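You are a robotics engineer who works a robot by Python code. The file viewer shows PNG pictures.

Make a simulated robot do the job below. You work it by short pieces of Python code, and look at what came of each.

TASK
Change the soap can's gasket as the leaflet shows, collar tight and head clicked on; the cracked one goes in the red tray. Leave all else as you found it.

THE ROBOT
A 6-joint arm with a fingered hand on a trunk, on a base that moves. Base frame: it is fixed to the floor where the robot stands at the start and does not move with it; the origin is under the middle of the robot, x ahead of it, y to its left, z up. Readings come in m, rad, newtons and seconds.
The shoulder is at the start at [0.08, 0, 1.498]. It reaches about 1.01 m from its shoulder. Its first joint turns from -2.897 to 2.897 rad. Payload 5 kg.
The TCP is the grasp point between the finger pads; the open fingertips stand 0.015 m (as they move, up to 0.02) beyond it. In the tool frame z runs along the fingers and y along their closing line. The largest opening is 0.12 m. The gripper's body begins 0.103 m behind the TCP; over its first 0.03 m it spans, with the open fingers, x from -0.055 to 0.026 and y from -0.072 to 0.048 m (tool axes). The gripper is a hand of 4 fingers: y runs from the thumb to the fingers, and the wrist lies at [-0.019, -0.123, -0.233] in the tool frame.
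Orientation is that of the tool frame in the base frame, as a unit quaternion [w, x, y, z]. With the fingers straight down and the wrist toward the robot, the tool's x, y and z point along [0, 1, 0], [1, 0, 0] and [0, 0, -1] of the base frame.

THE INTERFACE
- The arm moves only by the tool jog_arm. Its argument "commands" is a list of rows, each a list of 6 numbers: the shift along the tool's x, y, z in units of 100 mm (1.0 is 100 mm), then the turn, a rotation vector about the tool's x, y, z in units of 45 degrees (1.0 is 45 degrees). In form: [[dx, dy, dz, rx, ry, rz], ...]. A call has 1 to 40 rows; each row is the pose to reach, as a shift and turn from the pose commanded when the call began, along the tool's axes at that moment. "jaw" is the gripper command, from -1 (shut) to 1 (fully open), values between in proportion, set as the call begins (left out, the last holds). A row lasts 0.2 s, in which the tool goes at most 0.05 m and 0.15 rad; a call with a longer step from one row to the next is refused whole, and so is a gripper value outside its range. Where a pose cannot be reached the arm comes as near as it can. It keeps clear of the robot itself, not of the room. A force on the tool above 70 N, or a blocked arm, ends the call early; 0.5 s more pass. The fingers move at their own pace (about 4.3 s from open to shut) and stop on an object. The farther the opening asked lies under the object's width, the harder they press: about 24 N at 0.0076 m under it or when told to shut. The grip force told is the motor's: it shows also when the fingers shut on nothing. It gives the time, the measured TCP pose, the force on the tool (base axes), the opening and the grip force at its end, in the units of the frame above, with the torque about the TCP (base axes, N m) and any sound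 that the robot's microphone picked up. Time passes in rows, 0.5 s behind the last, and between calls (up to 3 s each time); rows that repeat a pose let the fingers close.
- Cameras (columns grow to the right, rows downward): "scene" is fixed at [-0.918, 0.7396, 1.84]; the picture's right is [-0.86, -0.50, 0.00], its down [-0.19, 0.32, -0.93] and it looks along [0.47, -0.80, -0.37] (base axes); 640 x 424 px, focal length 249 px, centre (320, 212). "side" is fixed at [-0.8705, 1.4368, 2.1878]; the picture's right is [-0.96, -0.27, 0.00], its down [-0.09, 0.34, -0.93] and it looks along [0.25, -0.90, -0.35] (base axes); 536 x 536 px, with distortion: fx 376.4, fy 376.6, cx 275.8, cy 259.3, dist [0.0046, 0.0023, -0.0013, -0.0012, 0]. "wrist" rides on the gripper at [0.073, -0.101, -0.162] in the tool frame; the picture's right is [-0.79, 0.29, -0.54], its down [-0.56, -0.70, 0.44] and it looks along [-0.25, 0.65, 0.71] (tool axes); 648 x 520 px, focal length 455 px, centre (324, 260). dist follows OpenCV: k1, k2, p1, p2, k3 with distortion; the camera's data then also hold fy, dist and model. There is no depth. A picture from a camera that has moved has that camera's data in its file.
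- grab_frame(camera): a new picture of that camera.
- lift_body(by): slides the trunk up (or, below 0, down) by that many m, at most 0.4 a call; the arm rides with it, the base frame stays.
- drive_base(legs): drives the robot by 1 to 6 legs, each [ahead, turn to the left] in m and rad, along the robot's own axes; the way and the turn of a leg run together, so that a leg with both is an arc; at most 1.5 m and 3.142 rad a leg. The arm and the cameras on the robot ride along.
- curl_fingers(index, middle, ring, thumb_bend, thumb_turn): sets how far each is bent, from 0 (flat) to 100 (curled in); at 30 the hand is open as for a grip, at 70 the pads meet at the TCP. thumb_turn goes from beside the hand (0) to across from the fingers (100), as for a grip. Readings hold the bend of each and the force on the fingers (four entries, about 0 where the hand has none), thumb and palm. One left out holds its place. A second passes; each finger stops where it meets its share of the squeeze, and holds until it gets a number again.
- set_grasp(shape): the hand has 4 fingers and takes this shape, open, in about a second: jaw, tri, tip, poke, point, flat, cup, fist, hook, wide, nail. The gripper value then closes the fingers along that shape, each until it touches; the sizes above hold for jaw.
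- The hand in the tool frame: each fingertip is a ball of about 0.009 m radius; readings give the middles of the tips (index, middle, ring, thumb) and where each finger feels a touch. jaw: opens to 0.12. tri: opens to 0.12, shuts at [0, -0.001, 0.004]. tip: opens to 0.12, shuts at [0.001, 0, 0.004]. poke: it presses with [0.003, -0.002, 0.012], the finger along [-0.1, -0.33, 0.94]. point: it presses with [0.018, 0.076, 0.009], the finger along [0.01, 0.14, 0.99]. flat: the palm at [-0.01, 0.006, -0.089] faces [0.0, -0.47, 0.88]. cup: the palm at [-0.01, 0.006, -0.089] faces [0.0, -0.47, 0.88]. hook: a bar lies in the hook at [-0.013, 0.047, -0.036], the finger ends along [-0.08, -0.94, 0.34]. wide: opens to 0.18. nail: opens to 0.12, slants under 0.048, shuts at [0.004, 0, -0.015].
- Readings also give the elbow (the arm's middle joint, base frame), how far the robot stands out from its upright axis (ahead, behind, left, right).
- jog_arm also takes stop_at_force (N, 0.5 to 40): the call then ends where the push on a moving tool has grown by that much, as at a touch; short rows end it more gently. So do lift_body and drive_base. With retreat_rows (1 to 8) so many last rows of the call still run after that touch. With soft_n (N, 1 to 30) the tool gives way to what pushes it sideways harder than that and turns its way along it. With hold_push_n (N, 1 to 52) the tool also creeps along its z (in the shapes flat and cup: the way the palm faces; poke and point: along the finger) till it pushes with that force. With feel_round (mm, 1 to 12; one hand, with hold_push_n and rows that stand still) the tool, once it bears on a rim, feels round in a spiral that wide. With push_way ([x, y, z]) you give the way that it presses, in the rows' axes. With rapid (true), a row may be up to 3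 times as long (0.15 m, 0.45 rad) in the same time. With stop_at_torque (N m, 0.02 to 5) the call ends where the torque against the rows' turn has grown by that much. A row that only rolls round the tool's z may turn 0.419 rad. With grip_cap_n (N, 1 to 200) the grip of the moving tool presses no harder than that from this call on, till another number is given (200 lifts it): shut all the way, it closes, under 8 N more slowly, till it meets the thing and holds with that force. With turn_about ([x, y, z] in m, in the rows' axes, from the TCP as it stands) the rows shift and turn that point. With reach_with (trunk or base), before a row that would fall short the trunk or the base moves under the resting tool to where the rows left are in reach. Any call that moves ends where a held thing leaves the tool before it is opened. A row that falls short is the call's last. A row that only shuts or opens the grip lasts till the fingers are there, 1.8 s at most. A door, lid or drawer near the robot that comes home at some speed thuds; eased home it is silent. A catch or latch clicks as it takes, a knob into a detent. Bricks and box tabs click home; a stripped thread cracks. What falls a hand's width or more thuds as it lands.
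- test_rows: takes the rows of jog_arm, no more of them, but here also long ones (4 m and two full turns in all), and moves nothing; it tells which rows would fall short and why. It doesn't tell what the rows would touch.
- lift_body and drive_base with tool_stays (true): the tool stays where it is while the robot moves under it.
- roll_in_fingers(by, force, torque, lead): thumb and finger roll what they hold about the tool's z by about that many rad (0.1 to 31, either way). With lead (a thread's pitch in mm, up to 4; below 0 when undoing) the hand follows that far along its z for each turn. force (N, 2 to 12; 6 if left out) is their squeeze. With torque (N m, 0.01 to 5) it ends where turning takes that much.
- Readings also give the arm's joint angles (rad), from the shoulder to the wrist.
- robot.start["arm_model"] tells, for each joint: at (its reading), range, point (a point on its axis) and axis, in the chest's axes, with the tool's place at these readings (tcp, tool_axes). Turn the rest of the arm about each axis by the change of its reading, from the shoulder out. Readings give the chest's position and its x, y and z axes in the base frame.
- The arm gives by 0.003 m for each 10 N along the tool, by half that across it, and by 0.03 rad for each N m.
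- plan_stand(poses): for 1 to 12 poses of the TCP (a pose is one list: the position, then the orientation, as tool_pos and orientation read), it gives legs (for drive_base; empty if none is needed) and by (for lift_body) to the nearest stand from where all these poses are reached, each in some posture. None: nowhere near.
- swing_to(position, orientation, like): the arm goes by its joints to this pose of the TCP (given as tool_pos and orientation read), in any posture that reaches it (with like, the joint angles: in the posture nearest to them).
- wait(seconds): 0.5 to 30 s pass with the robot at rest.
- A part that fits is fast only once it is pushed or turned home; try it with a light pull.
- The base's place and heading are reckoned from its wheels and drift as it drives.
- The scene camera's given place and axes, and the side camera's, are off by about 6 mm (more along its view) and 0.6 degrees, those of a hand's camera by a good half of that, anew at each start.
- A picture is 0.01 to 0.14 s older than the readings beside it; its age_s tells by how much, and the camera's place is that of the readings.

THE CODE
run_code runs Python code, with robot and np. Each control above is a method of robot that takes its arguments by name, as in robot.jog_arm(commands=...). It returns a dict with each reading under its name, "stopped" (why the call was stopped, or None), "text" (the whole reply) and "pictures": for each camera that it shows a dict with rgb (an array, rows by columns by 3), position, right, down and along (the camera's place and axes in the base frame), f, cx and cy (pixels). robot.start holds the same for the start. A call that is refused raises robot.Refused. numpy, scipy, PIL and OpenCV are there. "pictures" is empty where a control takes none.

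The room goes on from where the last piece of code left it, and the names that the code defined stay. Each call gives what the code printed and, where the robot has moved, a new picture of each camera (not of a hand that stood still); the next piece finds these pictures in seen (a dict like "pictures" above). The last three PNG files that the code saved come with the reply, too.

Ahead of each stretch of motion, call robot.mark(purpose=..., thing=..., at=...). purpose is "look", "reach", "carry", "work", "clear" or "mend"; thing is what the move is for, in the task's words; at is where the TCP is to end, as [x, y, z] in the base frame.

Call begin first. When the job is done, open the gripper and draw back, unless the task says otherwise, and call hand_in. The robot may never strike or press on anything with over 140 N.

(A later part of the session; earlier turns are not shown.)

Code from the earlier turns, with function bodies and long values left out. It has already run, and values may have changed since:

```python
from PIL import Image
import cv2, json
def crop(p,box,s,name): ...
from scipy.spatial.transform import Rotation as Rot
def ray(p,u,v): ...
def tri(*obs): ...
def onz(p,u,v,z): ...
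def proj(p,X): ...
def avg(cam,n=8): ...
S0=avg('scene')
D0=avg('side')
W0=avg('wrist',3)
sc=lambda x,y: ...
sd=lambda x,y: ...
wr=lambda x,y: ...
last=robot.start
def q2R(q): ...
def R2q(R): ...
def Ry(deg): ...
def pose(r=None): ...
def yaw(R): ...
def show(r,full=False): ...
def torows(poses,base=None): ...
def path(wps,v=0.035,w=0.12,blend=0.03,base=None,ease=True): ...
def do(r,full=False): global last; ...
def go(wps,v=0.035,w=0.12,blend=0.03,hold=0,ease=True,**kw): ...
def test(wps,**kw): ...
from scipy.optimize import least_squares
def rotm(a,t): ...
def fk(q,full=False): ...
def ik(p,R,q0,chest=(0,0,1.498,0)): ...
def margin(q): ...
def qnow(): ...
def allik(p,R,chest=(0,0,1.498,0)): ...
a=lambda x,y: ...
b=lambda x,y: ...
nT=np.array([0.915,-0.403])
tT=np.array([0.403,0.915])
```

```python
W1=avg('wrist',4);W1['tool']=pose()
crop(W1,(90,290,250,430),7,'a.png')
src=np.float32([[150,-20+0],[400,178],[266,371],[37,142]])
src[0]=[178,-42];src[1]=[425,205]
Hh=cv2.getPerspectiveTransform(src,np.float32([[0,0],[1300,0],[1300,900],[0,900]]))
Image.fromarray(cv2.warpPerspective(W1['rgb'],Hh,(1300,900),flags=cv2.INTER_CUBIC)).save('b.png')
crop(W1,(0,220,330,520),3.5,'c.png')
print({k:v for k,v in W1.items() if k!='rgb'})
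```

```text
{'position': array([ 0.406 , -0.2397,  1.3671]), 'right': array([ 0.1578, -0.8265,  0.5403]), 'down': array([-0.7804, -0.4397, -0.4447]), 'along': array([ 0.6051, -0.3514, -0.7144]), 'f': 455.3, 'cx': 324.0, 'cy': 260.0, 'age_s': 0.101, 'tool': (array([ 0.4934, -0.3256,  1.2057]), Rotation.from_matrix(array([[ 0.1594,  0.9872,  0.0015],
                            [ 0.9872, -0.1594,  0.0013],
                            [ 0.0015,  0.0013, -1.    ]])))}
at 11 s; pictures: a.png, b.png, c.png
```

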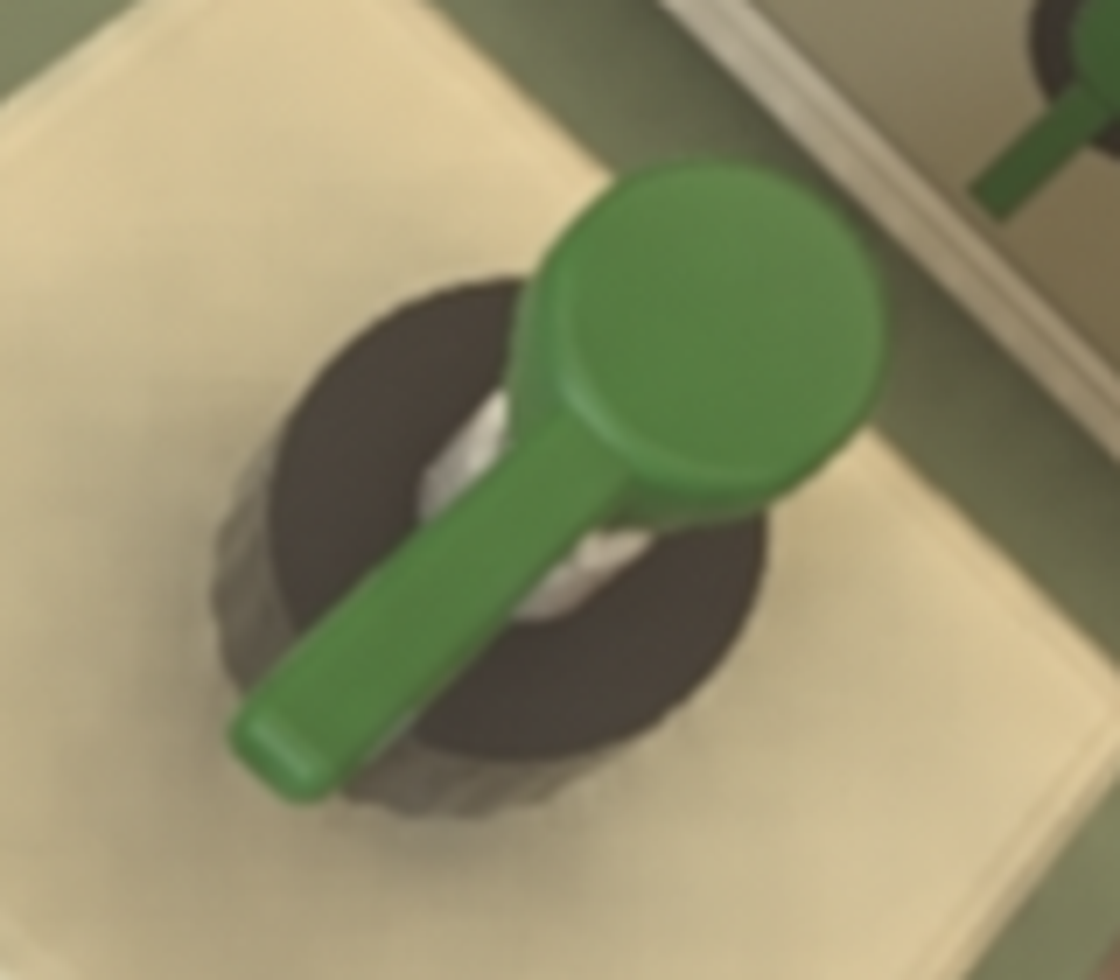

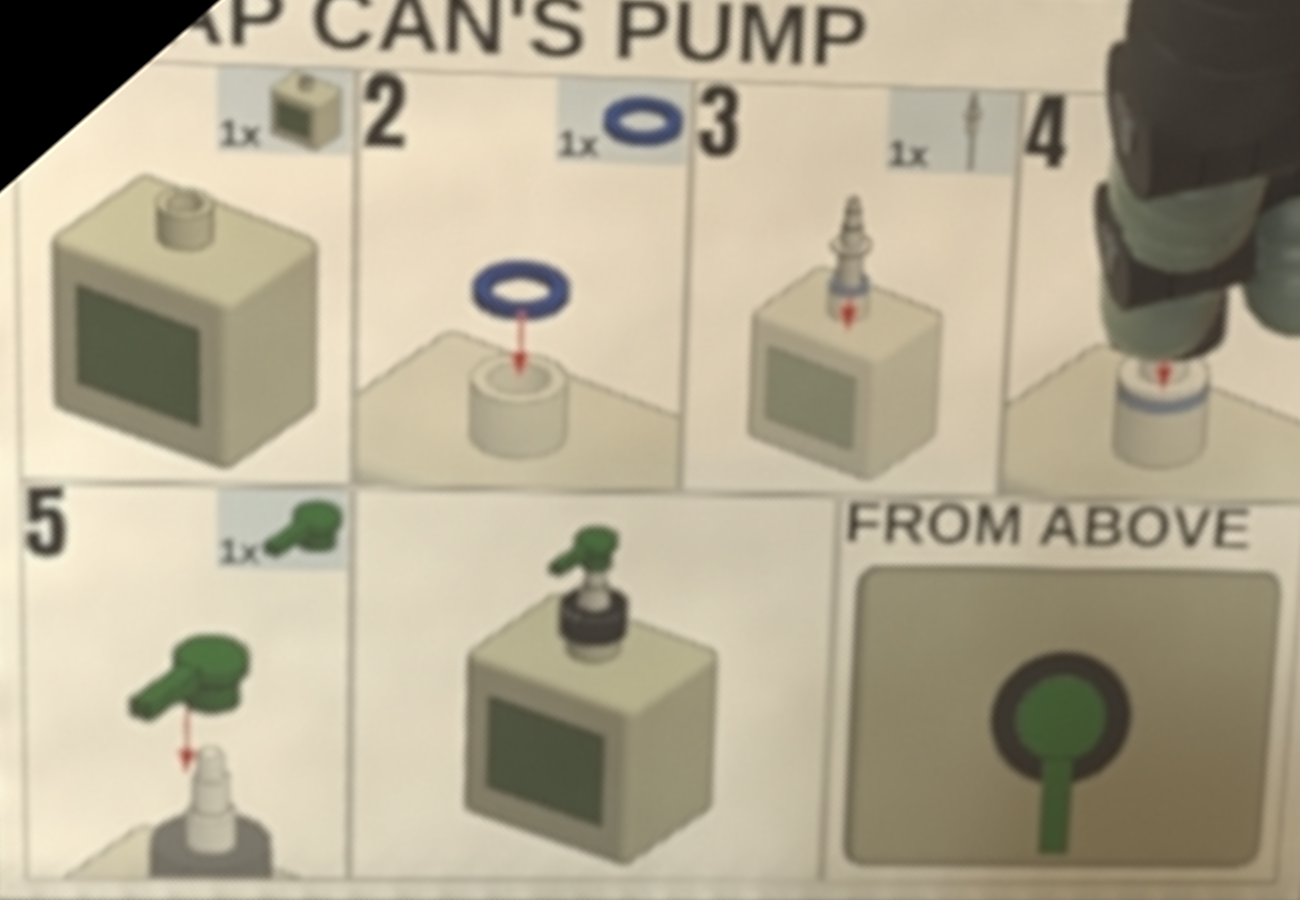

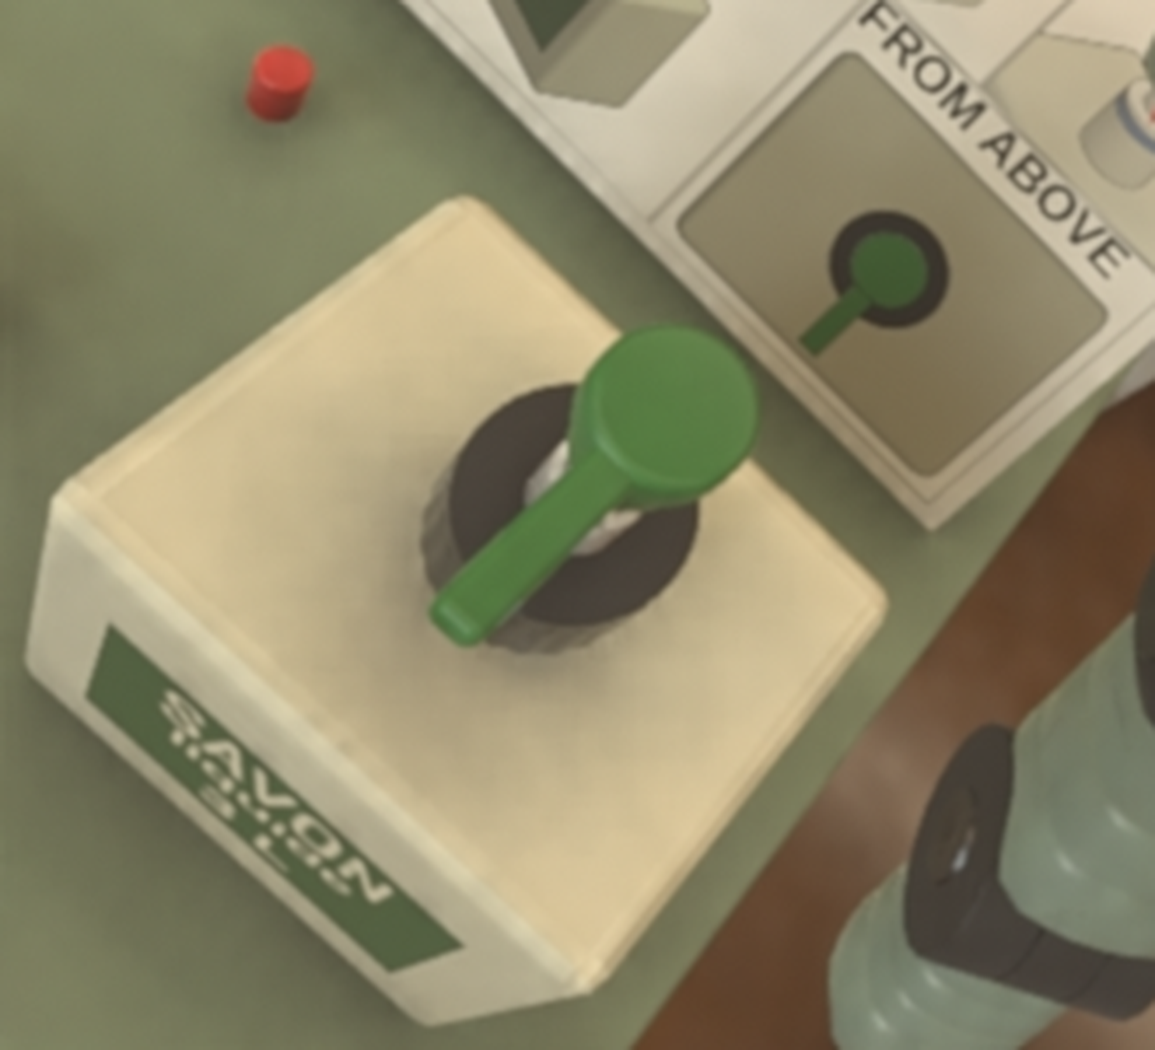

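```python
def chest():
    c=last['chest position'];a=np.array(last['chest axes']);return (c[0],c[1],c[2],np.arctan2(a[0][1],a[0][0]))
def chk(wps,q=None,base=None,verbose=True,**kw):
    ps=path(wps,base=base,**kw);q=qnow() if q is None else q;m=9;Q=[]
    for p,R in ps:
        q,e=ik(p,R,q,chest());Q.append(q.copy())
        m=min(m,margin(q).min() if e<1e-3 else -9)
    if verbose: print('rows',len(ps),'min margin %.2f'%m,'q end',q)
    return m,q
print(tri((W1,90+720/7,290+322/7),sd(787,243),sc(1092,168)))
print(onz(W1,90+720/7,290+322/7,1.10),onz(W1,90+520/7,290+520/7,1.045))
chk([((0.50,-0.285,1.20),Ry(-62)),((0.50,-0.28,1.16),Ry(-114))])
robot.mark(purpose='reach',thing='head',at=[0.50,-0.28,1.09])
do(robot.set_grasp(shape='tri'));print(last['fingertips'],last['bend'])
r=go([((0.50,-0.285,1.19),Ry(-62))],jaw=0.2)
def wshot(n=4):
    p=avg('wrist',n);p['tool']=pose();p['tips']=np.array(last['fingertips']);return p
W2=wshot()
```

```text
(array([ 0.5264, -0.2945,  1.0917]), [0.0044417111896145394, 0.013826465667981775, 0.010500464100282405])
[ 0.5275 -0.2925  1.1   ] [ 0.5248 -0.2916  1.045 ]
rows 18 min margin 0.19 q end [ 0.6997  0.5529  1.6223 -0.5951 -1.8155  0.8737]
t 11.9 stop None pos [ 0.4949 -0.3239  1.2054] yaw -9.1 z [ 0.0013 -0.0015 -1.    ] F [0.1, -0.2, -0.4] M [-0.02, -0.02, 0.01] open 0.1185 gf 0.1 ff [0.0, 0.1, 0.1, 0.1, 0.0, 0.1]
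[[0.0118, 0.0677, 0.0037], [-0.0116, 0.0691, 0.0052], [-0.0331, -0.0083, -0.0596], [-0.0001, -0.069, 0.0021]] [31.0, 30.0, 92.0, 30.0, 97.0]
t 14.2 stop None pos [ 0.4999 -0.2874  1.1914] yaw -61.9 z [ 0.0068 -0.0024 -1.    ] F [-0.4, 0.1, 0.5] M [-0.03, -0.01, -0.04] open 0.0715 gf 0.0 ff [0.1, 0.0, 0.0, 0.0, 0.0, 0.0]
    {"joints allow a turn about the tool's z of": [1.222, -1.571]}
at 14 s; pictures: scene, wrist, side
```

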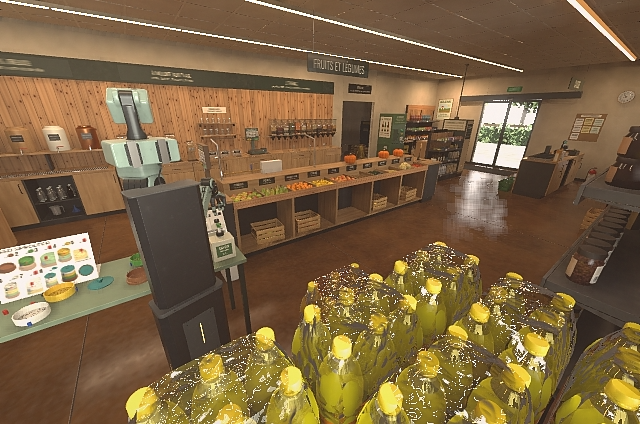

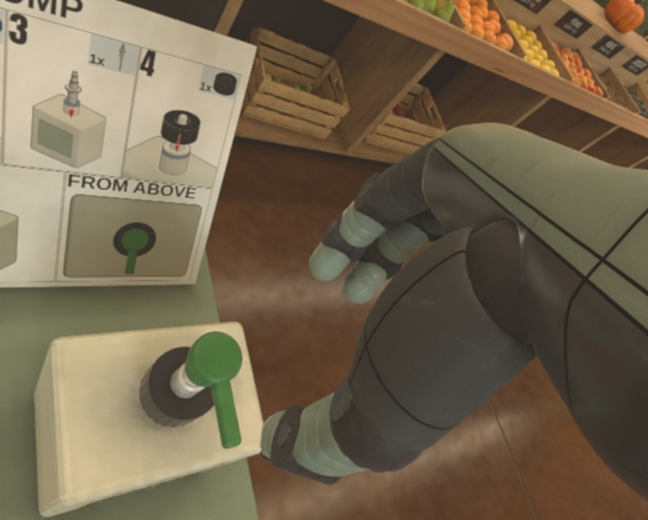

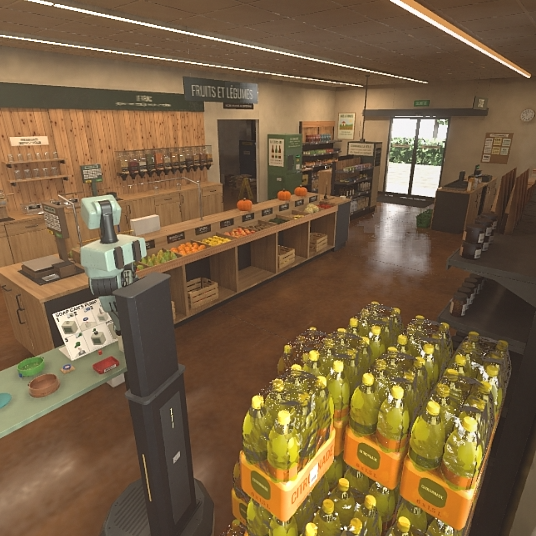

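```python
X,e=tri((W1,90+720/7,290+322/7),(W2,217,356));print(X,e)
print('spout tip',tri((W1,90+282/7,290+755/7),(W2,232,442)))
print('can BL',tri((W1,462/3.5,220+200/3.5),(W2,53,339)),'BR',tri((W1,885/3.5,220+603/3.5),(W2,241,323)))
print('leaf BR',tri((W1,932/3.5,220+528/3.5),(W2,195,285)))
robot.mark(purpose='reach',thing='head',at=[float(X[0]),float(X[1]),1.09])
r=go([((X[0],X[1],X[2]+0.045),Ry(-114))],jaw=0.0)
W3=wshot()
crop(W3,(140,230,400,470),4.5,'a.png')
```

```text
[ 0.5297 -0.2934  1.0947] [0.00018770333334524933, 0.00018770333334531213]
spout tip (array([ 0.4833, -0.2739,  1.0913]), [0.00027826435142406164, 0.00027826435142411894])
can BL (array([ 0.6088, -0.2479,  0.986 ]), [0.0005845842827503622, 0.0005845842827502356]) BR (array([ 0.5483, -0.3805,  0.9941]), [0.0001893046283965421, 0.0001893046283964435])
leaf BR (array([ 0.6304, -0.4402,  0.8583]), [0.0016446702420611884, 0.0016446702420611751])
t 16.7 stop None pos [ 0.5274 -0.2923  1.1386] yaw -114.1 z [-0.0035  0.0028 -1.    ] F [-0.2, 0.2, 0.5] M [0.0, 0.0, 0.02] open 0.0602 gf 0.0 ff [0.1, 0.0, 0.1, 0.0, 0.1, 0.0]
    {"joints allow a turn about the tool's z of": [0.698, -2.967]}
at 17 s; pictures: scene, wrist, side, a.png
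```

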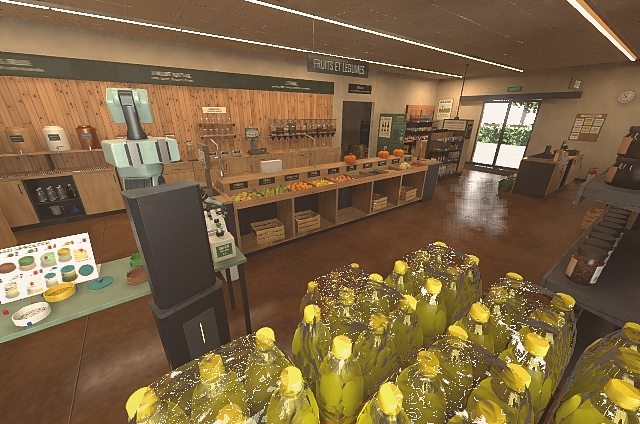

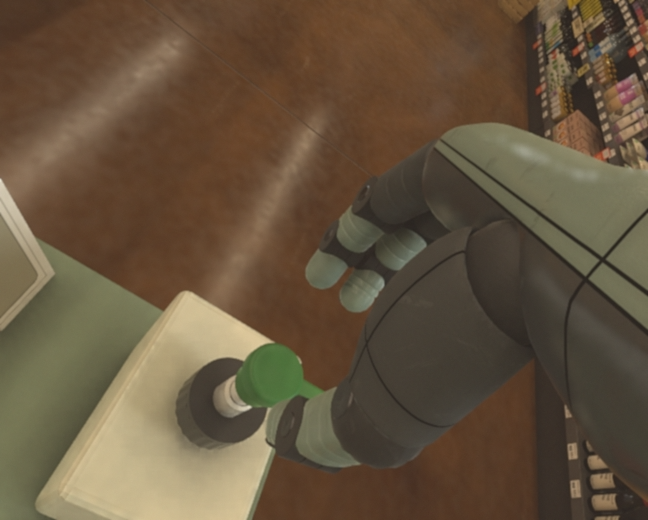

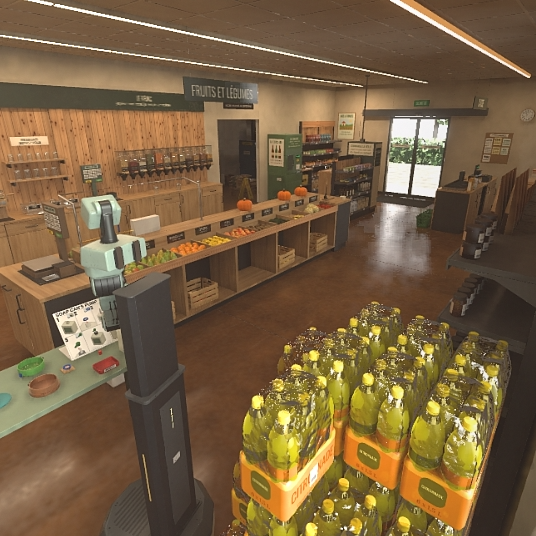

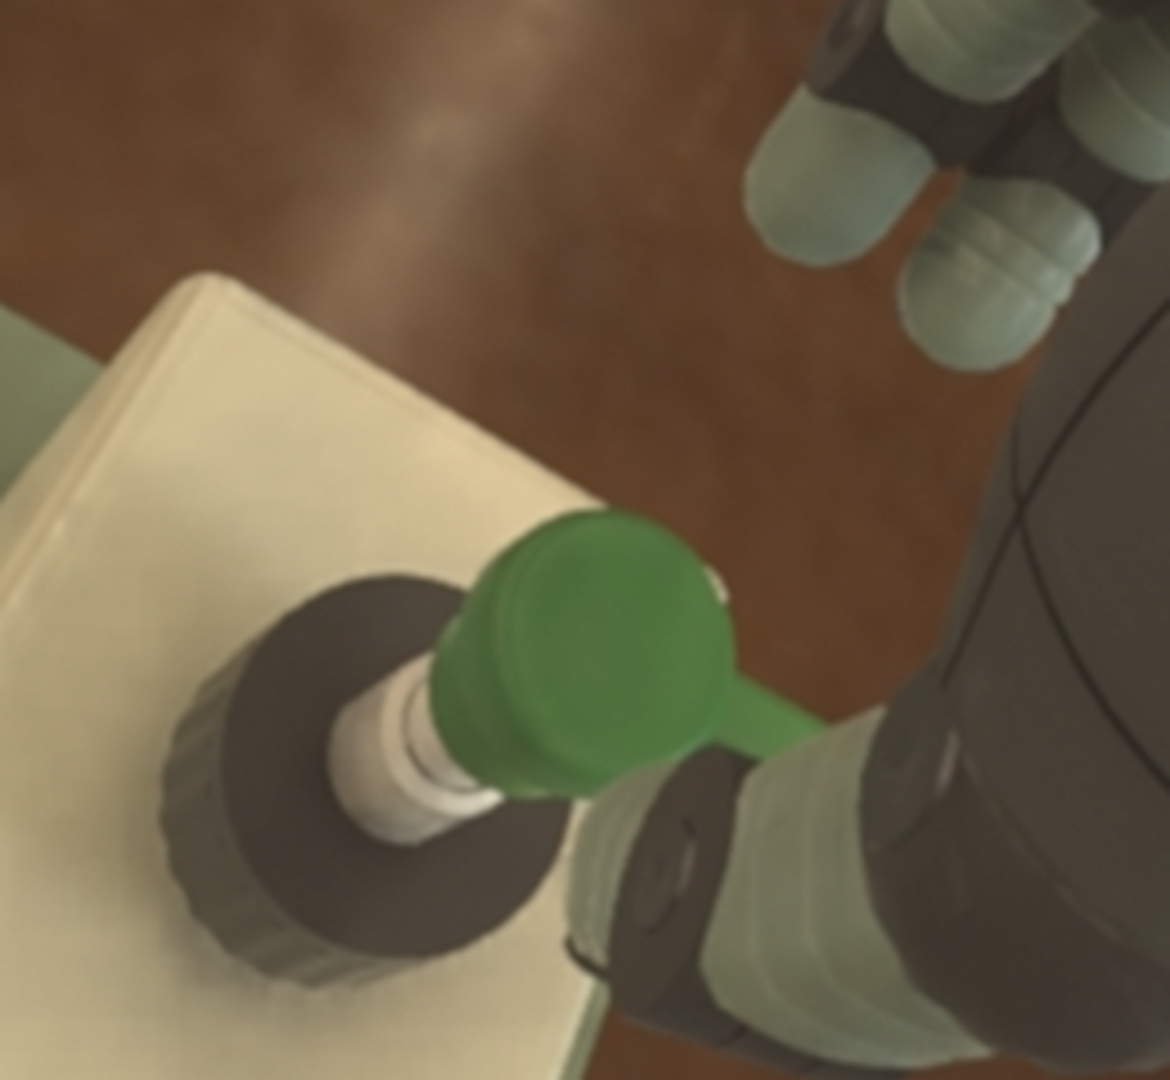

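```python
def tipsw(p): 
    t,R=p['tool'];return t+R.apply(p['tips'])
print(proj(W3,tipsw(W3)),[(140+820/4.5,230+190/4.5),(140+975/4.5,230+295/4.5)]);print(W3['tips'])
for p in (W1,W2,W3):
    t,R=p['tool'];print(R.inv().apply(p['position']-t),R.inv().apply(p['right']),R.inv().apply(p['down']),R.inv().apply(p['along']))
crop(W2,(120,310,280,460),7,'a.png')
crop(W2,(280,210,420,330),7,'b.png')
print(tri((W1,90+720/7,290+322/7),(W2,217,356),(W3,140+622/4.5,230+640/4.5)))
```

```text
[[323.5381 281.2562]
 [362.1853 304.6776]
 [496.9195 368.2744]
 [293.2787 443.536 ]] [(322.22222222222223, 272.22222222222223), (356.66666666666663, 295.55555555555554)]
[[ 0.0117  0.0387  0.0054]
 [-0.0115  0.0386  0.0031]
 [-0.0333 -0.0078 -0.0643]
 [-0.0002 -0.0397  0.0026]]
[ 0.0711 -0.0998 -0.1614] [-0.79    0.2882 -0.5411] [-0.5591 -0.7009  0.4429] [-0.2516  0.6524  0.7149]
[ 0.074  -0.1014 -0.162 ] [-0.7888  0.291  -0.5413] [-0.5607 -0.7015  0.4398] [-0.2518  0.6505  0.7167]
[ 0.0744 -0.1015 -0.1607] [-0.7894  0.2876 -0.5423] [-0.5596 -0.7002  0.4433] [-0.2524  0.6534  0.7137]
(array([ 0.5292, -0.2938,  1.0966]), [0.0006090842086887536, 0.001418521935163127, 0.0019816274652676596])
at 17 s; pictures: a.png, b.png
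```

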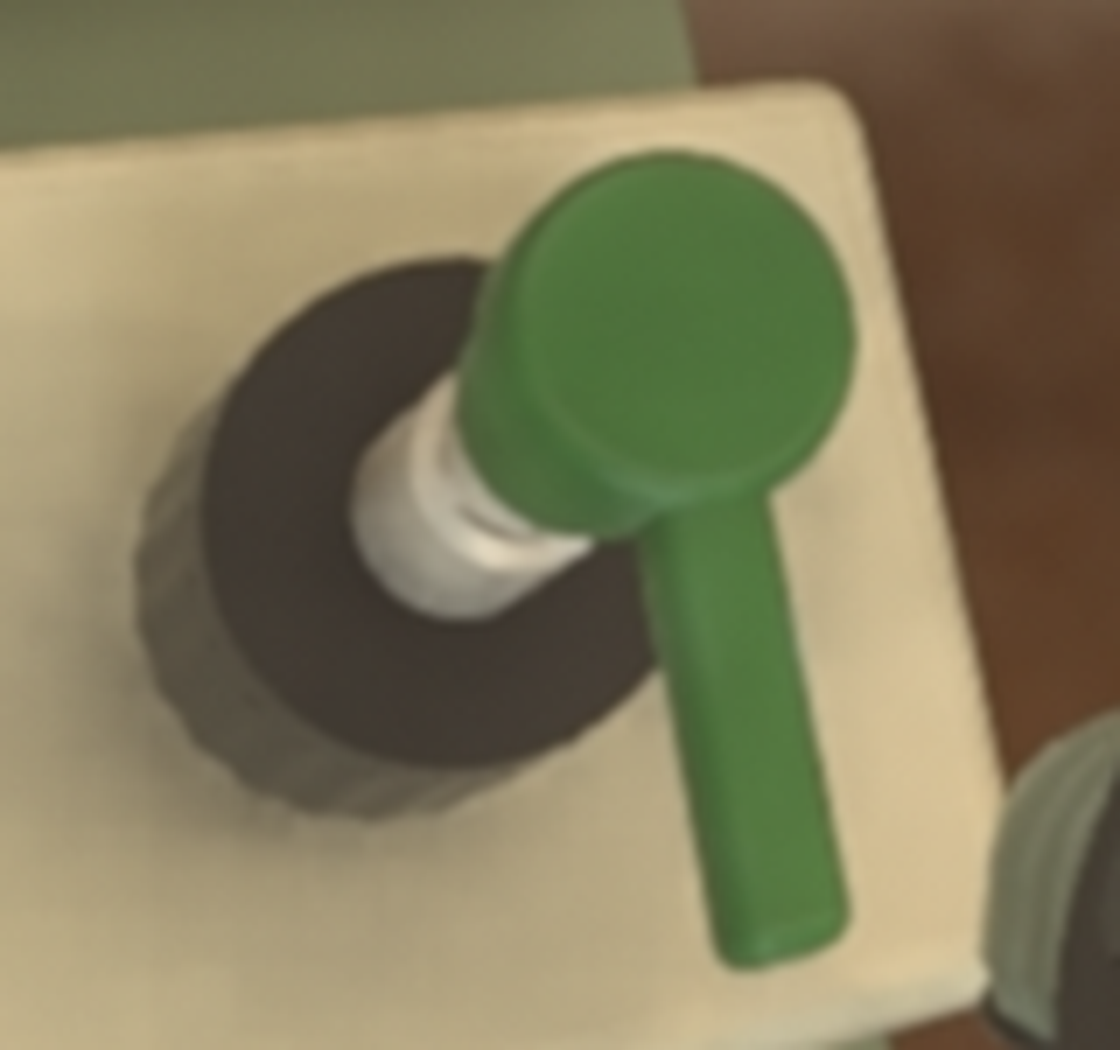

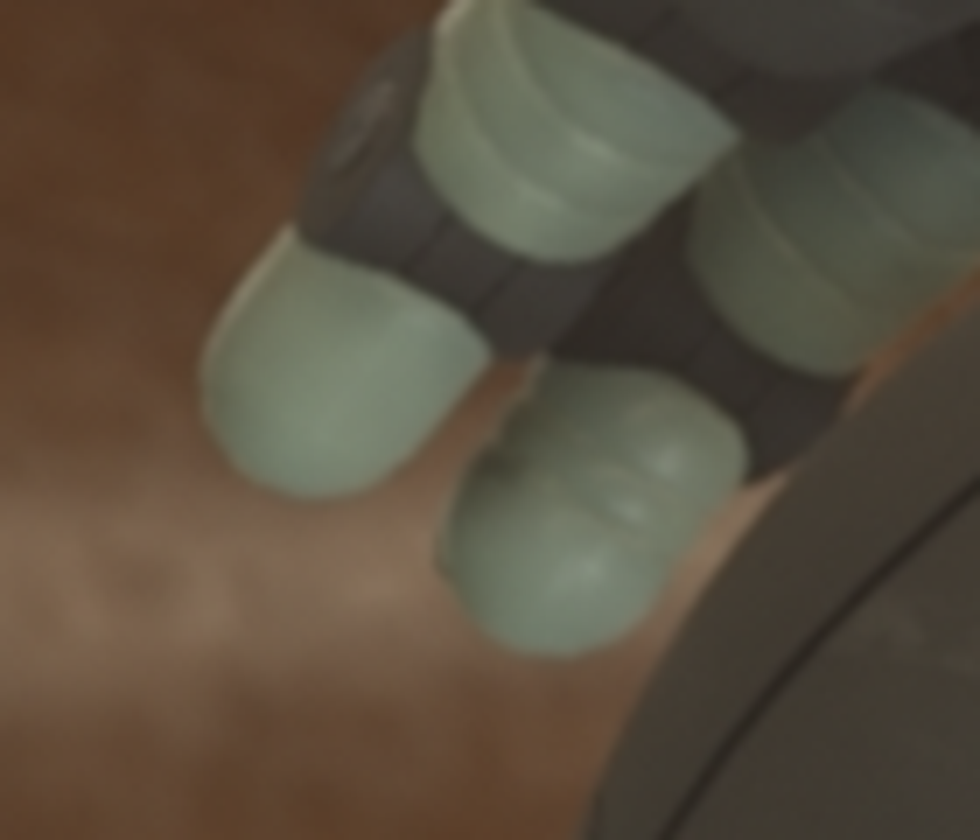

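```python
def camR(p):
    M=np.array([p['right'],p['down'],p['along']]).T;return Rot.from_matrix(M)
Ws=[W0,W1,W2,W3];W0['tool']=pose(robot.start)
mR=Rot.concatenate([p['tool'][1].inv()*camR(p) for p in Ws]).mean()
mt=np.mean([p['tool'][1].inv().apply(p['position']-p['tool'][0]) for p in Ws],0);print(mt,mR.as_matrix().T)
mt=np.array([0.0731,-0.1011,-0.1617])
def ctool(p):
    R=camR(p)*mR.inv();return np.array(p['position'])-R.apply(mt),R
for p in Ws: print(ctool(p)[0],p['tool'][0],ctool(p)[1].as_matrix()[:,2],p['tool'][1].as_matrix()[:,2])
def cor(p,c):
    t,R=ctool(p);q=dict(p);M=(R*Rot.from_rotvec(c[3:6])*mR).as_matrix()
    q['position']=t+R.apply(mt+c[:3]);q['right'],q['down'],q['along']=M.T;return q
def cp(o,s,pts): return np.array(pts,float)/s+np.array(o)
circ={'collar':[(W1,cp((90,290),7,[(500,277),(420,293),(340,345),(285,425),(268,505),(283,600),(450,752),(530,762),(620,742),(700,690),(750,615),(768,530)])),
 (W2,cp((120,310),7,[(450,258),(370,272),(280,330),(220,415),(202,510),(220,610),(280,700),(360,752),(450,768),(560,745),(640,690)])),
 (W3,cp((140,230),4.5,[(400,574),(330,592),(260,648),(224,740),(232,830),(280,908),(350,950),(420,957),(500,922),(555,850)]))],
 'headtop':[(W1,cp((90,290),7,[(620,178),(700,158),(790,180),(860,245),(885,325),(865,415),(810,475)])),
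 (W2,cp((120,310),7,[(590,172),(670,149),(760,175),(830,245),(857,335),(838,420),(795,470)])),
 (W3,cp((140,230),4.5,[(545,525),(605,509),(670,532),(718,590),(735,660),(722,720)]))]}
tipobs=[(W3,0,cp((140,230),4.5,(820,190))),(W3,1,cp((140,230),4.5,(975,295))),(W2,0,cp((280,210),7,(317,382))),(W2,1,cp((280,210),7,(555,543)))]
sift=cv2.SIFT_create(contrastThreshold=0.015)
def handmask():
    m=np.full((520,648),255,np.uint8)
    cv2.fillPoly(m,[np.array([(648,160),(490,110),(430,125),(350,180),(290,270),(330,320),(320,380),(250,410),(225,520),(648,520)])],0);return m
def feats(p):
    if 'kp' not in p:
        g=cv2.resize(cv2.cvtColor(p['rgb'],cv2.COLOR_RGB2GRAY),None,fx=2,fy=2,interpolation=cv2.INTER_CUBIC)
        k,d=sift.detectAndCompute(g,cv2.resize(handmask(),None,fx=2,fy=2));p['kp']=(np.array([x.pt for x in k])+0.25)/2;p['ds']=d
    return p['kp'],p['ds']
def rays(p,uv):
    uv=np.atleast_2d(uv);d=np.outer((uv[:,0]-p['cx'])/p['f'],p['right'])+np.outer((uv[:,1]-p['cy'])/p['f'],p['down'])+np.array(p['along'])
    return d/np.linalg.norm(d,axis=1)[:,None]
def epi(p,q,u,v):
    bb=np.array(q['position'])-np.array(p['position']);bb/=np.linalg.norm(bb);d1=rays(p,u);d2=rays(q,v)
    n1=np.cross(bb,d1);n2=np.cross(bb,d2)
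    return np.sum(n1*d2,1)/np.sqrt((n1**2).sum(1)+(n2**2).sum(1))*455
def match(p,q):
    (k1,d1),(k2,d2)=feats(p),feats(q)
    ms=[m for m,n in cv2.BFMatcher().knnMatch(d1,d2,k=2) if m.distance<0.7*n.distance]
    if not ms: return np.zeros((0,2)),np.zeros((0,2))
    u=k1[[m.queryIdx for m in ms]];v=k2[[m.trainIdx for m in ms]];ok=abs(epi(p,q,u,v))<8
    return u[ok],v[ok]
pairs=[(p,q)+match(p,q) for p,q in [(W1,W2),(W2,W3)]]
print([(len(x[2]),np.median(abs(epi(*x)))) for x in pairs if len(x[2])])
def onzs(p,uv,z):
    d=rays(p,uv);o=np.array(p['position']);return o+d*((z-o[2])/d[:,2])[:,None]
def res(x,wt=1):
    c=x[:6];r=[c[:3]/0.0035,c[3:]/0.006]
    for k,(n,obs) in enumerate(circ.items()):
        z,rad=x[8+2*k:10+2*k]
        for p,uv in obs: r.append((np.linalg.norm(onzs(cor(p,c),uv,z)[:,:2]-x[6:8],axis=1)-rad)/0.0003)
    for p,i,uv in tipobs:
        t,R=ctool(p);r.append(wt*(proj(cor(p,c),t+R.apply(p['tips'][i]))-uv)/2)
    for p,q,u,v in pairs:
        if len(u): r.append(epi(cor(p,c),cor(q,c),u,v)/0.7)
    return np.concatenate(r)
for wt in (0,1):
    s=least_squares(res,np.r_[np.zeros(6),0.529,-0.294,1.04,0.025,1.095,0.015],loss='soft_l1',x_scale=0.001,args=(wt,));print(wt,s.x,s.cost,np.sqrt(np.diag(np.linalg.inv(s.jac.T@s.jac))))
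    print(np.round(res(s.x)[:66],1))
```

```text
[ 0.0732 -0.1012 -0.1611] [[-0.7897  0.2885 -0.5414]
 [-0.5595 -0.7007  0.4427]
 [-0.2517  0.6525  0.7147]]
[ 0.4873 -0.5226  1.1453] [ 0.4882 -0.5228  1.1465] [ 0.0004 -0.0001 -1.    ] [-0.0014 -0.0014 -1.    ]
[ 0.4944 -0.3277  1.2054] [ 0.4934 -0.3256  1.2057] [ 0.0016  0.0017 -1.    ] [ 0.0015  0.0013 -1.    ]
[ 0.5003 -0.2864  1.1914] [ 0.4999 -0.2874  1.1914] [ 0.0044 -0.0001 -1.    ] [ 0.0068 -0.0024 -1.    ]
[ 0.5286 -0.2926  1.1378] [ 0.5274 -0.2923  1.1386] [-0.0047  0.0018 -1.    ] [-0.0035  0.0028 -1.    ]
[(97, np.float64(1.0830554278188647)), (2, np.float64(2.498163131658175))]
0 [ 0.0009 -0.0106 -0.0002 -0.0024  0.0098  0.0081  0.5272 -0.2919  1.0161  0.027   1.0801  0.0166] 55.6651972242066 [0.002  0.0022 0.0035 0.0027 0.001  0.0096 0.0003 0.0004 0.0056 0.0004 0.0049 0.0003]
[ 0.3 -3.  -0.1 -0.4  1.6  1.4  0.5  1.1  0.5 -0.2 -1.1 -1.5 -0.9 -0.4  0.   0.8  0.6  0.1 -1.2  0.2  1.1  2.8  3.   3.5  3.5  3.   1.2 -0.4 -1.1  1.8 -0.5
 -0.4 -0.5 -0.1 -0.5 -1.5 -2.1 -3.6 -3.8 -0.6 -0.8 -0.4  0.3  0.5  1.3  2.8  0.3 -0.8 -2.9 -3.5 -2.5 -1.  -0.  -0.6  0.4  1.3  1.3  1.4  1.2  3.3 -2.6  4.9
 -3.1  5.1 -3.1  4.2]
1 [ 0.0002 -0.0101 -0.0073 -0.0023  0.0101  0.0055  0.5272 -0.292   1.0246  0.0269  1.0882  0.0165] 58.24076797673456 [0.0016 0.002  0.0022 0.0026 0.001  0.0074 0.0003 0.0003 0.0023 0.0003 0.0016 0.0003]
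[ 0.1 -2.9 -2.1 -0.4  1.7  0.9  0.6  1.1  0.5 -0.2 -1.1 -1.5 -1.  -0.4 -0.   0.8  0.5  0.1 -1.3  0.2  1.   2.8  3.   3.5  3.6  3.1  1.3 -0.3 -1.   1.8 -0.5
 -0.4 -0.5 -0.1 -0.5 -1.6 -2.2 -3.8 -4.1 -0.6 -0.8 -0.3  0.5  0.6  1.3  2.8  0.1 -1.  -3.  -3.5 -2.5 -0.9  0.1 -0.6  0.4  1.2  1.1  1.2  1.  -0.7  0.6  0.6
 -0.   1.1  0.2 -0. ]
at 17 s; pictures: none, as the robot has not moved
```

```python
def btool(p):
    if 'bt' not in p:
        t,R=ctool(p);p['bt']=((t+p['tool'][0])/2,Rot.concatenate([R,p['tool'][1]]).mean())
    return p['bt']
def cor(p,c=None,n=np.zeros(6)):
    c=CAL if c is None else c
    t,R=btool(p);t=t+n[:3];R=Rot.from_rotvec(n[3:])*R;q=dict(p);M=(R*Rot.from_rotvec(c[3:6])*mR).as_matrix()
    q['position']=t+R.apply(mt+c[:3]);q['right'],q['down'],q['along']=M.T;return q
views=[W1,W2,W3]
def res(x,wt=1):
    c=x[:6];N=x[12:].reshape(-1,6);r=[c[:3]/0.0035,c[3:]/0.006]
    V={id(p):cor(p,c,n) for p,n in zip(views,N)}
    for k,(n,obs) in enumerate(circ.items()):
        z,rad=x[8+2*k:10+2*k]
        for p,uv in obs: r.append((np.linalg.norm(onzs(V[id(p)],uv,z)[:,:2]-x[6:8],axis=1)-rad)/0.0003)
    for p,i,uv in tipobs:
        t,R=btool(p);r.append(wt*(proj(cor(p,c),t+R.apply(p['tips'][i]))-uv)/2)
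    for p,q,u,v in pairs:
        if len(u): r.append(epi(V[id(p)],V[id(q)],u,v)/0.7)
    d=np.concatenate(r[2:]);d=np.sign(d)*np.sqrt(2*(np.sqrt(1+d*d)-1))
    return np.concatenate([r[0],r[1],d,N[:,:3].ravel()/0.0006,N[:,3:].ravel()/0.001])
for wt in (0,1):
    s=least_squares(res,np.r_[np.zeros(6),0.529,-0.294,1.04,0.025,1.095,0.015,np.zeros(18)],x_scale=0.001,args=(wt,));print(wt,s.x,s.cost,np.sqrt(np.diag(np.linalg.inv(s.jac.T@s.jac)))[:12])
CAL=s.x[:6].copy();AX=s.x[6:8].copy()
def overlay(p,box,sc_,circles=(),pts=(),lines=(),name='a.png',gain=1.0):
    q=cor(p) if 'tool' in p else p
    im=np.array(Image.fromarray(p['rgb']).crop(box).resize((int((box[2]-box[0])*sc_),int((box[3]-box[1])*sc_)),Image.BICUBIC))
    im=np.clip(im*gain,0,255).astype(np.uint8)
    th=np.linspace(0,2*np.pi,49)
    f=lambda X:((proj(q,X)-np.array(box[:2]))*sc_)
    for c in circles:
        X=np.c_[c[0]+c[3]*np.cos(th),c[1]+c[3]*np.sin(th),np.full(49,c[2])]
        for u in f(X): cv2.circle(im,tuple(int(round(a)) for a in u),1,(255,0,255),-1)
    for X in pts: cv2.drawMarker(im,tuple(int(round(a)) for a in f(np.array(X))),(255,0,0),cv2.MARKER_CROSS,12)
    for A,B in lines: cv2.line(im,tuple(int(a) for a in f(np.array(A))),tuple(int(a) for a in f(np.array(B))),(0,255,255),1)
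    Image.fromarray(im).save(name)
zc,rc,zh,rh=s.x[8:12]
cs=[(*AX,zc,rc),(*AX,zh,rh),(*AX,zh-0.02,0.0135),(*AX,zc-0.027,rc),(*AX,zc,0.0105),(*AX,zc+0.018,0.0105)]
overlay(W3,(160,320,320,470),7,cs,name='a.png',gain=1.3);overlay(W2,(120,310,280,460),7,cs,name='b.png',gain=1.3)
```

```text
0 [-0.001  -0.0049 -0.      0.0023  0.0039  0.0015  0.5263 -0.2927  1.0266  0.0261  1.0884  0.0162 -0.0001  0.0001 -0.0002  0.0002  0.0001 -0.0001 -0.0001
 -0.0003 -0.0001 -0.0002 -0.0001  0.0001  0.0002  0.0002  0.0003  0.0001  0.0001 -0.0001] 24.22577417874434 [0.0013 0.0022 0.0035 0.0029 0.0017 0.0058 0.0006 0.0007 0.0058 0.0004 0.0051 0.0003]
1 [-0.0014 -0.0049 -0.0023  0.0019  0.0041  0.0019  0.5261 -0.2928  1.0295  0.026   1.0911  0.0161 -0.0002  0.0003 -0.0003  0.0003  0.0001 -0.0001  0.
 -0.0003 -0.0001 -0.0001 -0.0001  0.0002  0.0002 -0.0001  0.0004  0.0001  0.0001 -0.0001] 26.16557360493524 [0.0012 0.0018 0.002  0.0029 0.0017 0.0057 0.0005 0.0006 0.0024 0.0003 0.0017 0.0002]
at 17 s; pictures: a.png, b.png
```

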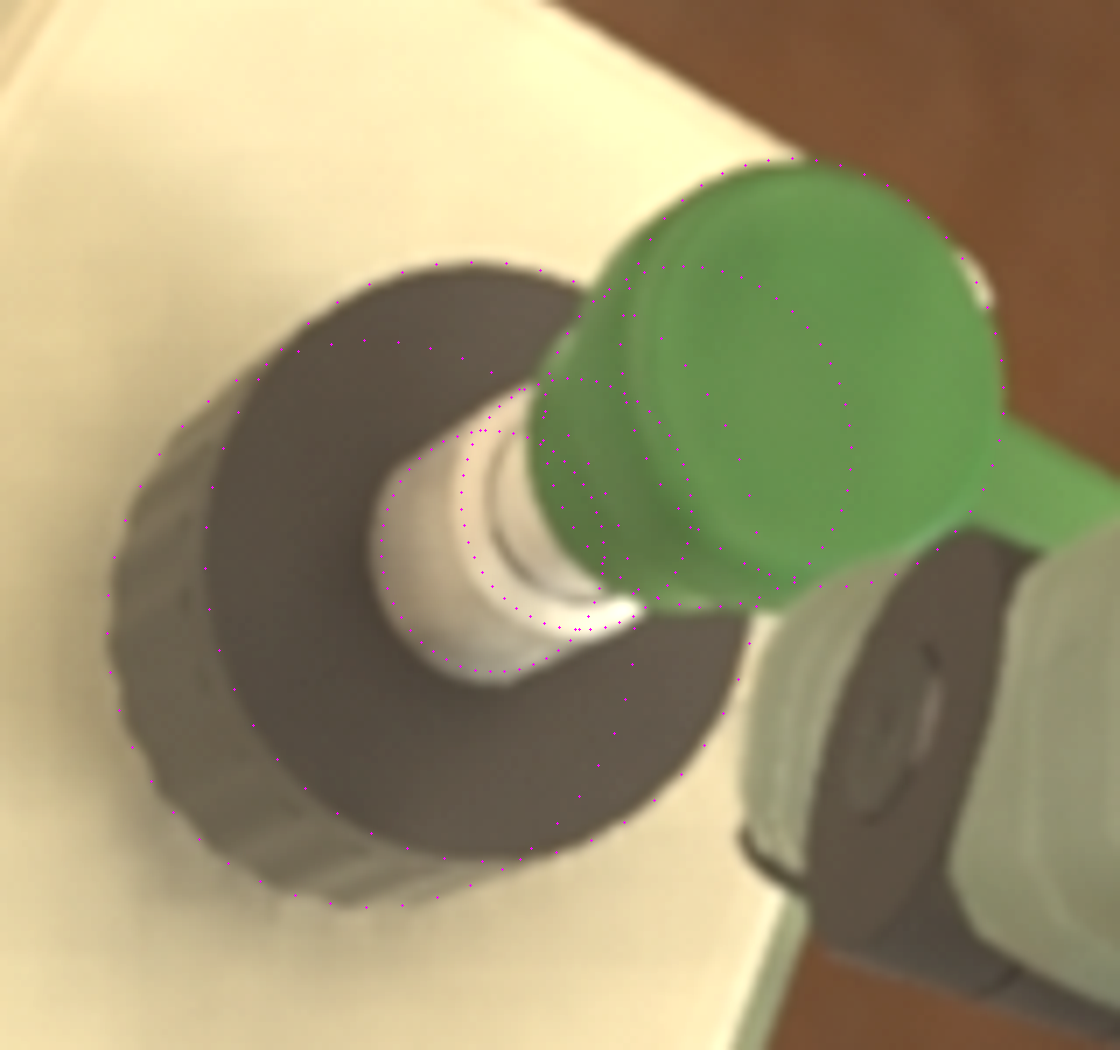

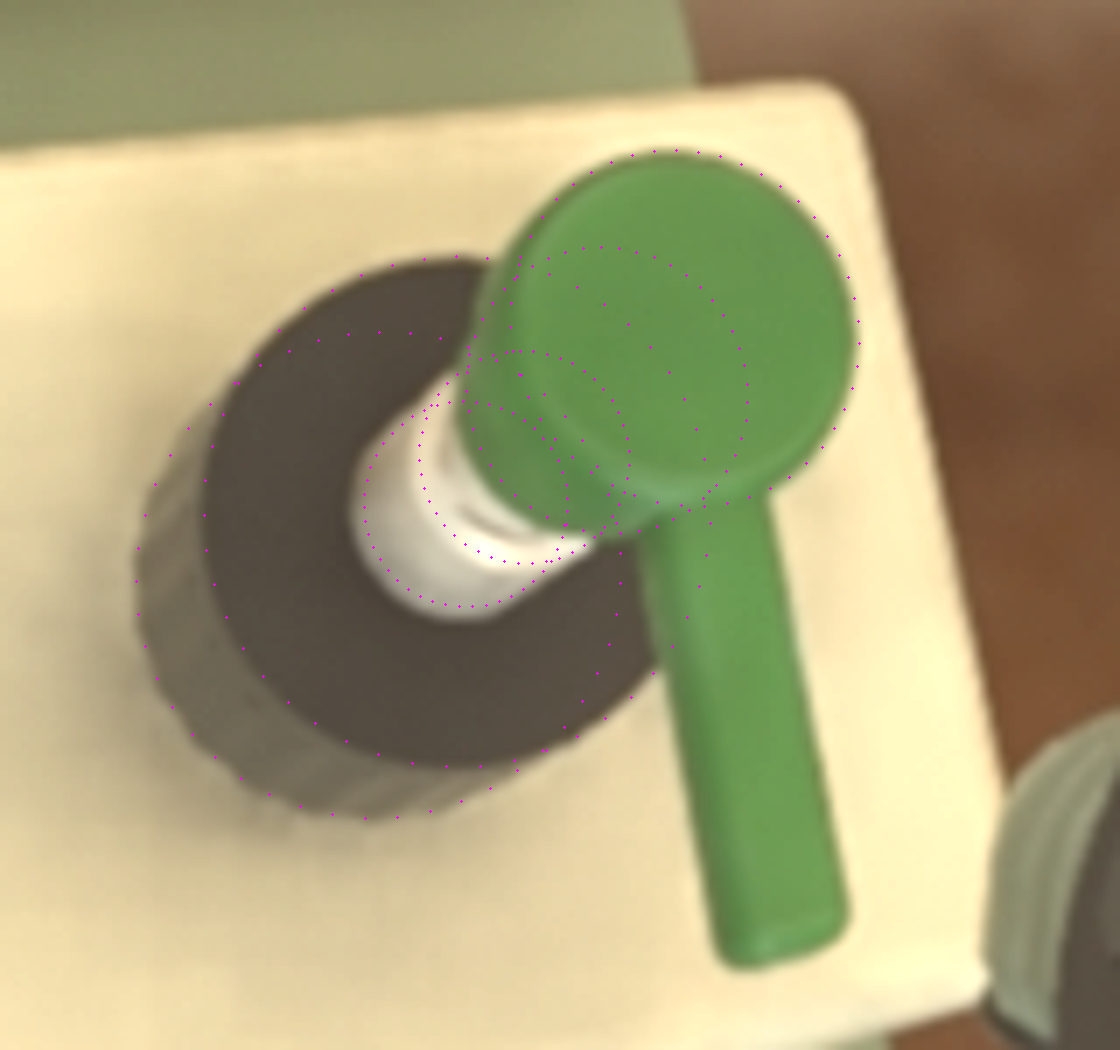

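```python
def rpose(r): return np.array(r['tool_pos'],float),q2R(r['orientation'])
def pose(r=None):
    r=r or last;t,R=rpose(r)
    if 'wrist' in r.get('pictures',{}):
        t2,R2=ctool(r['pictures']['wrist']);return (t+t2)/2,Rot.concatenate([R,R2]).mean()
    return t,R
def wshot(n=3):
    p=avg('wrist',n);p['tool']=rpose(last);p['tips']=np.array(last['fingertips']);return p
def mark(pu,th,at): robot.mark(purpose=pu,thing=th,at=[float(a) for a in at])
print('spout',tri((cor(W1),90+282/7,290+755/7),(cor(W2),120+785/7,310+940/7))[0])
sp=tri((cor(W1),90+282/7,290+755/7),(cor(W2),120+785/7,310+940/7))[0][:2]-AX;print(np.degrees(np.arctan2(sp[1],sp[0])))
g=(*AX,1.086)
mark('reach','head',g)
r=go([(g,Ry(-114))],v=0.015,jaw=-0.2)
Wa=wshot()
r=do(robot.jog_arm(commands=[[0]*6]*2,jaw=-1),True)
W4=wshot()
overlay(W4,(220,260,420,460),5,cs,name='a.png',gain=1.3)
```

```text
spout [ 0.4787 -0.2726  1.0866]
156.88832673159675
t 18.4 stop None pos [ 0.5268 -0.2927  1.0858] yaw -114.1 z [-0.005   0.0052 -1.    ] F [-0.4, -0.6, 0.4] M [0.01, 0.0, -0.03] open 0.0485 gf 0.1 ff [0.0, 0.0, 0.1, 0.0, 0.0, 0.0]
    {"joints allow a turn about the tool's z of": [1.047, -2.793]}
time: 20.3
tool_pos: [0.5275, -0.2929, 1.086]
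orientation: [-0.001, 0.978, -0.208, -0.002]
ft_force: [-1.6, -1.7, 0.5]
mean force: [-0.17, -0.71, 0.32]
moment: [-0.04, 0.02, 0.01]
opening: 0.0235
finger_force: 23.9
shape: tri
bend: [64.0, 63.0, 100.0, 60.0, 100.0]
finger forces: [9.9, 11.4, 0.1, 0.0, 19.4, 0.0]
fingertips: [[0.0115, 0.0177, 0.0041], [-0.0115, 0.0194, 0.0049], [-0.0329, -0.0086, -0.0731], [0.0005, -0.0243, 0.0028]]
touch: [[0.0082, 0.0133, 0.005], [-0.0095, 0.0155, 0.006], -, [-0.0009, -0.0174, 0.0041]]
joint angles: [0.677, 0.553, 0.0, 1.391, -0.586, -1.639, 1.019]
elbow: [0.3403, 0.0738, 1.2313]
joints allow a turn about the tool's z of: [1.047, -2.793]
trunk travel left (down, up): [-0.836, 0.004]
robot x, y, heading: [0.0938, 0.2672, -0.159]
stands out: [0.637, 0.296, 0.338, 0.55]
chest position: [0.0958, 0.2684, 1.5577]
chest axes: [[0.9872, -0.1592, 0.0], [0.1592, 0.9872, 0.0004], [-0.0001, -0.0004, 1.0]]
at 20 s; pictures: scene, wrist, side, a.png
```

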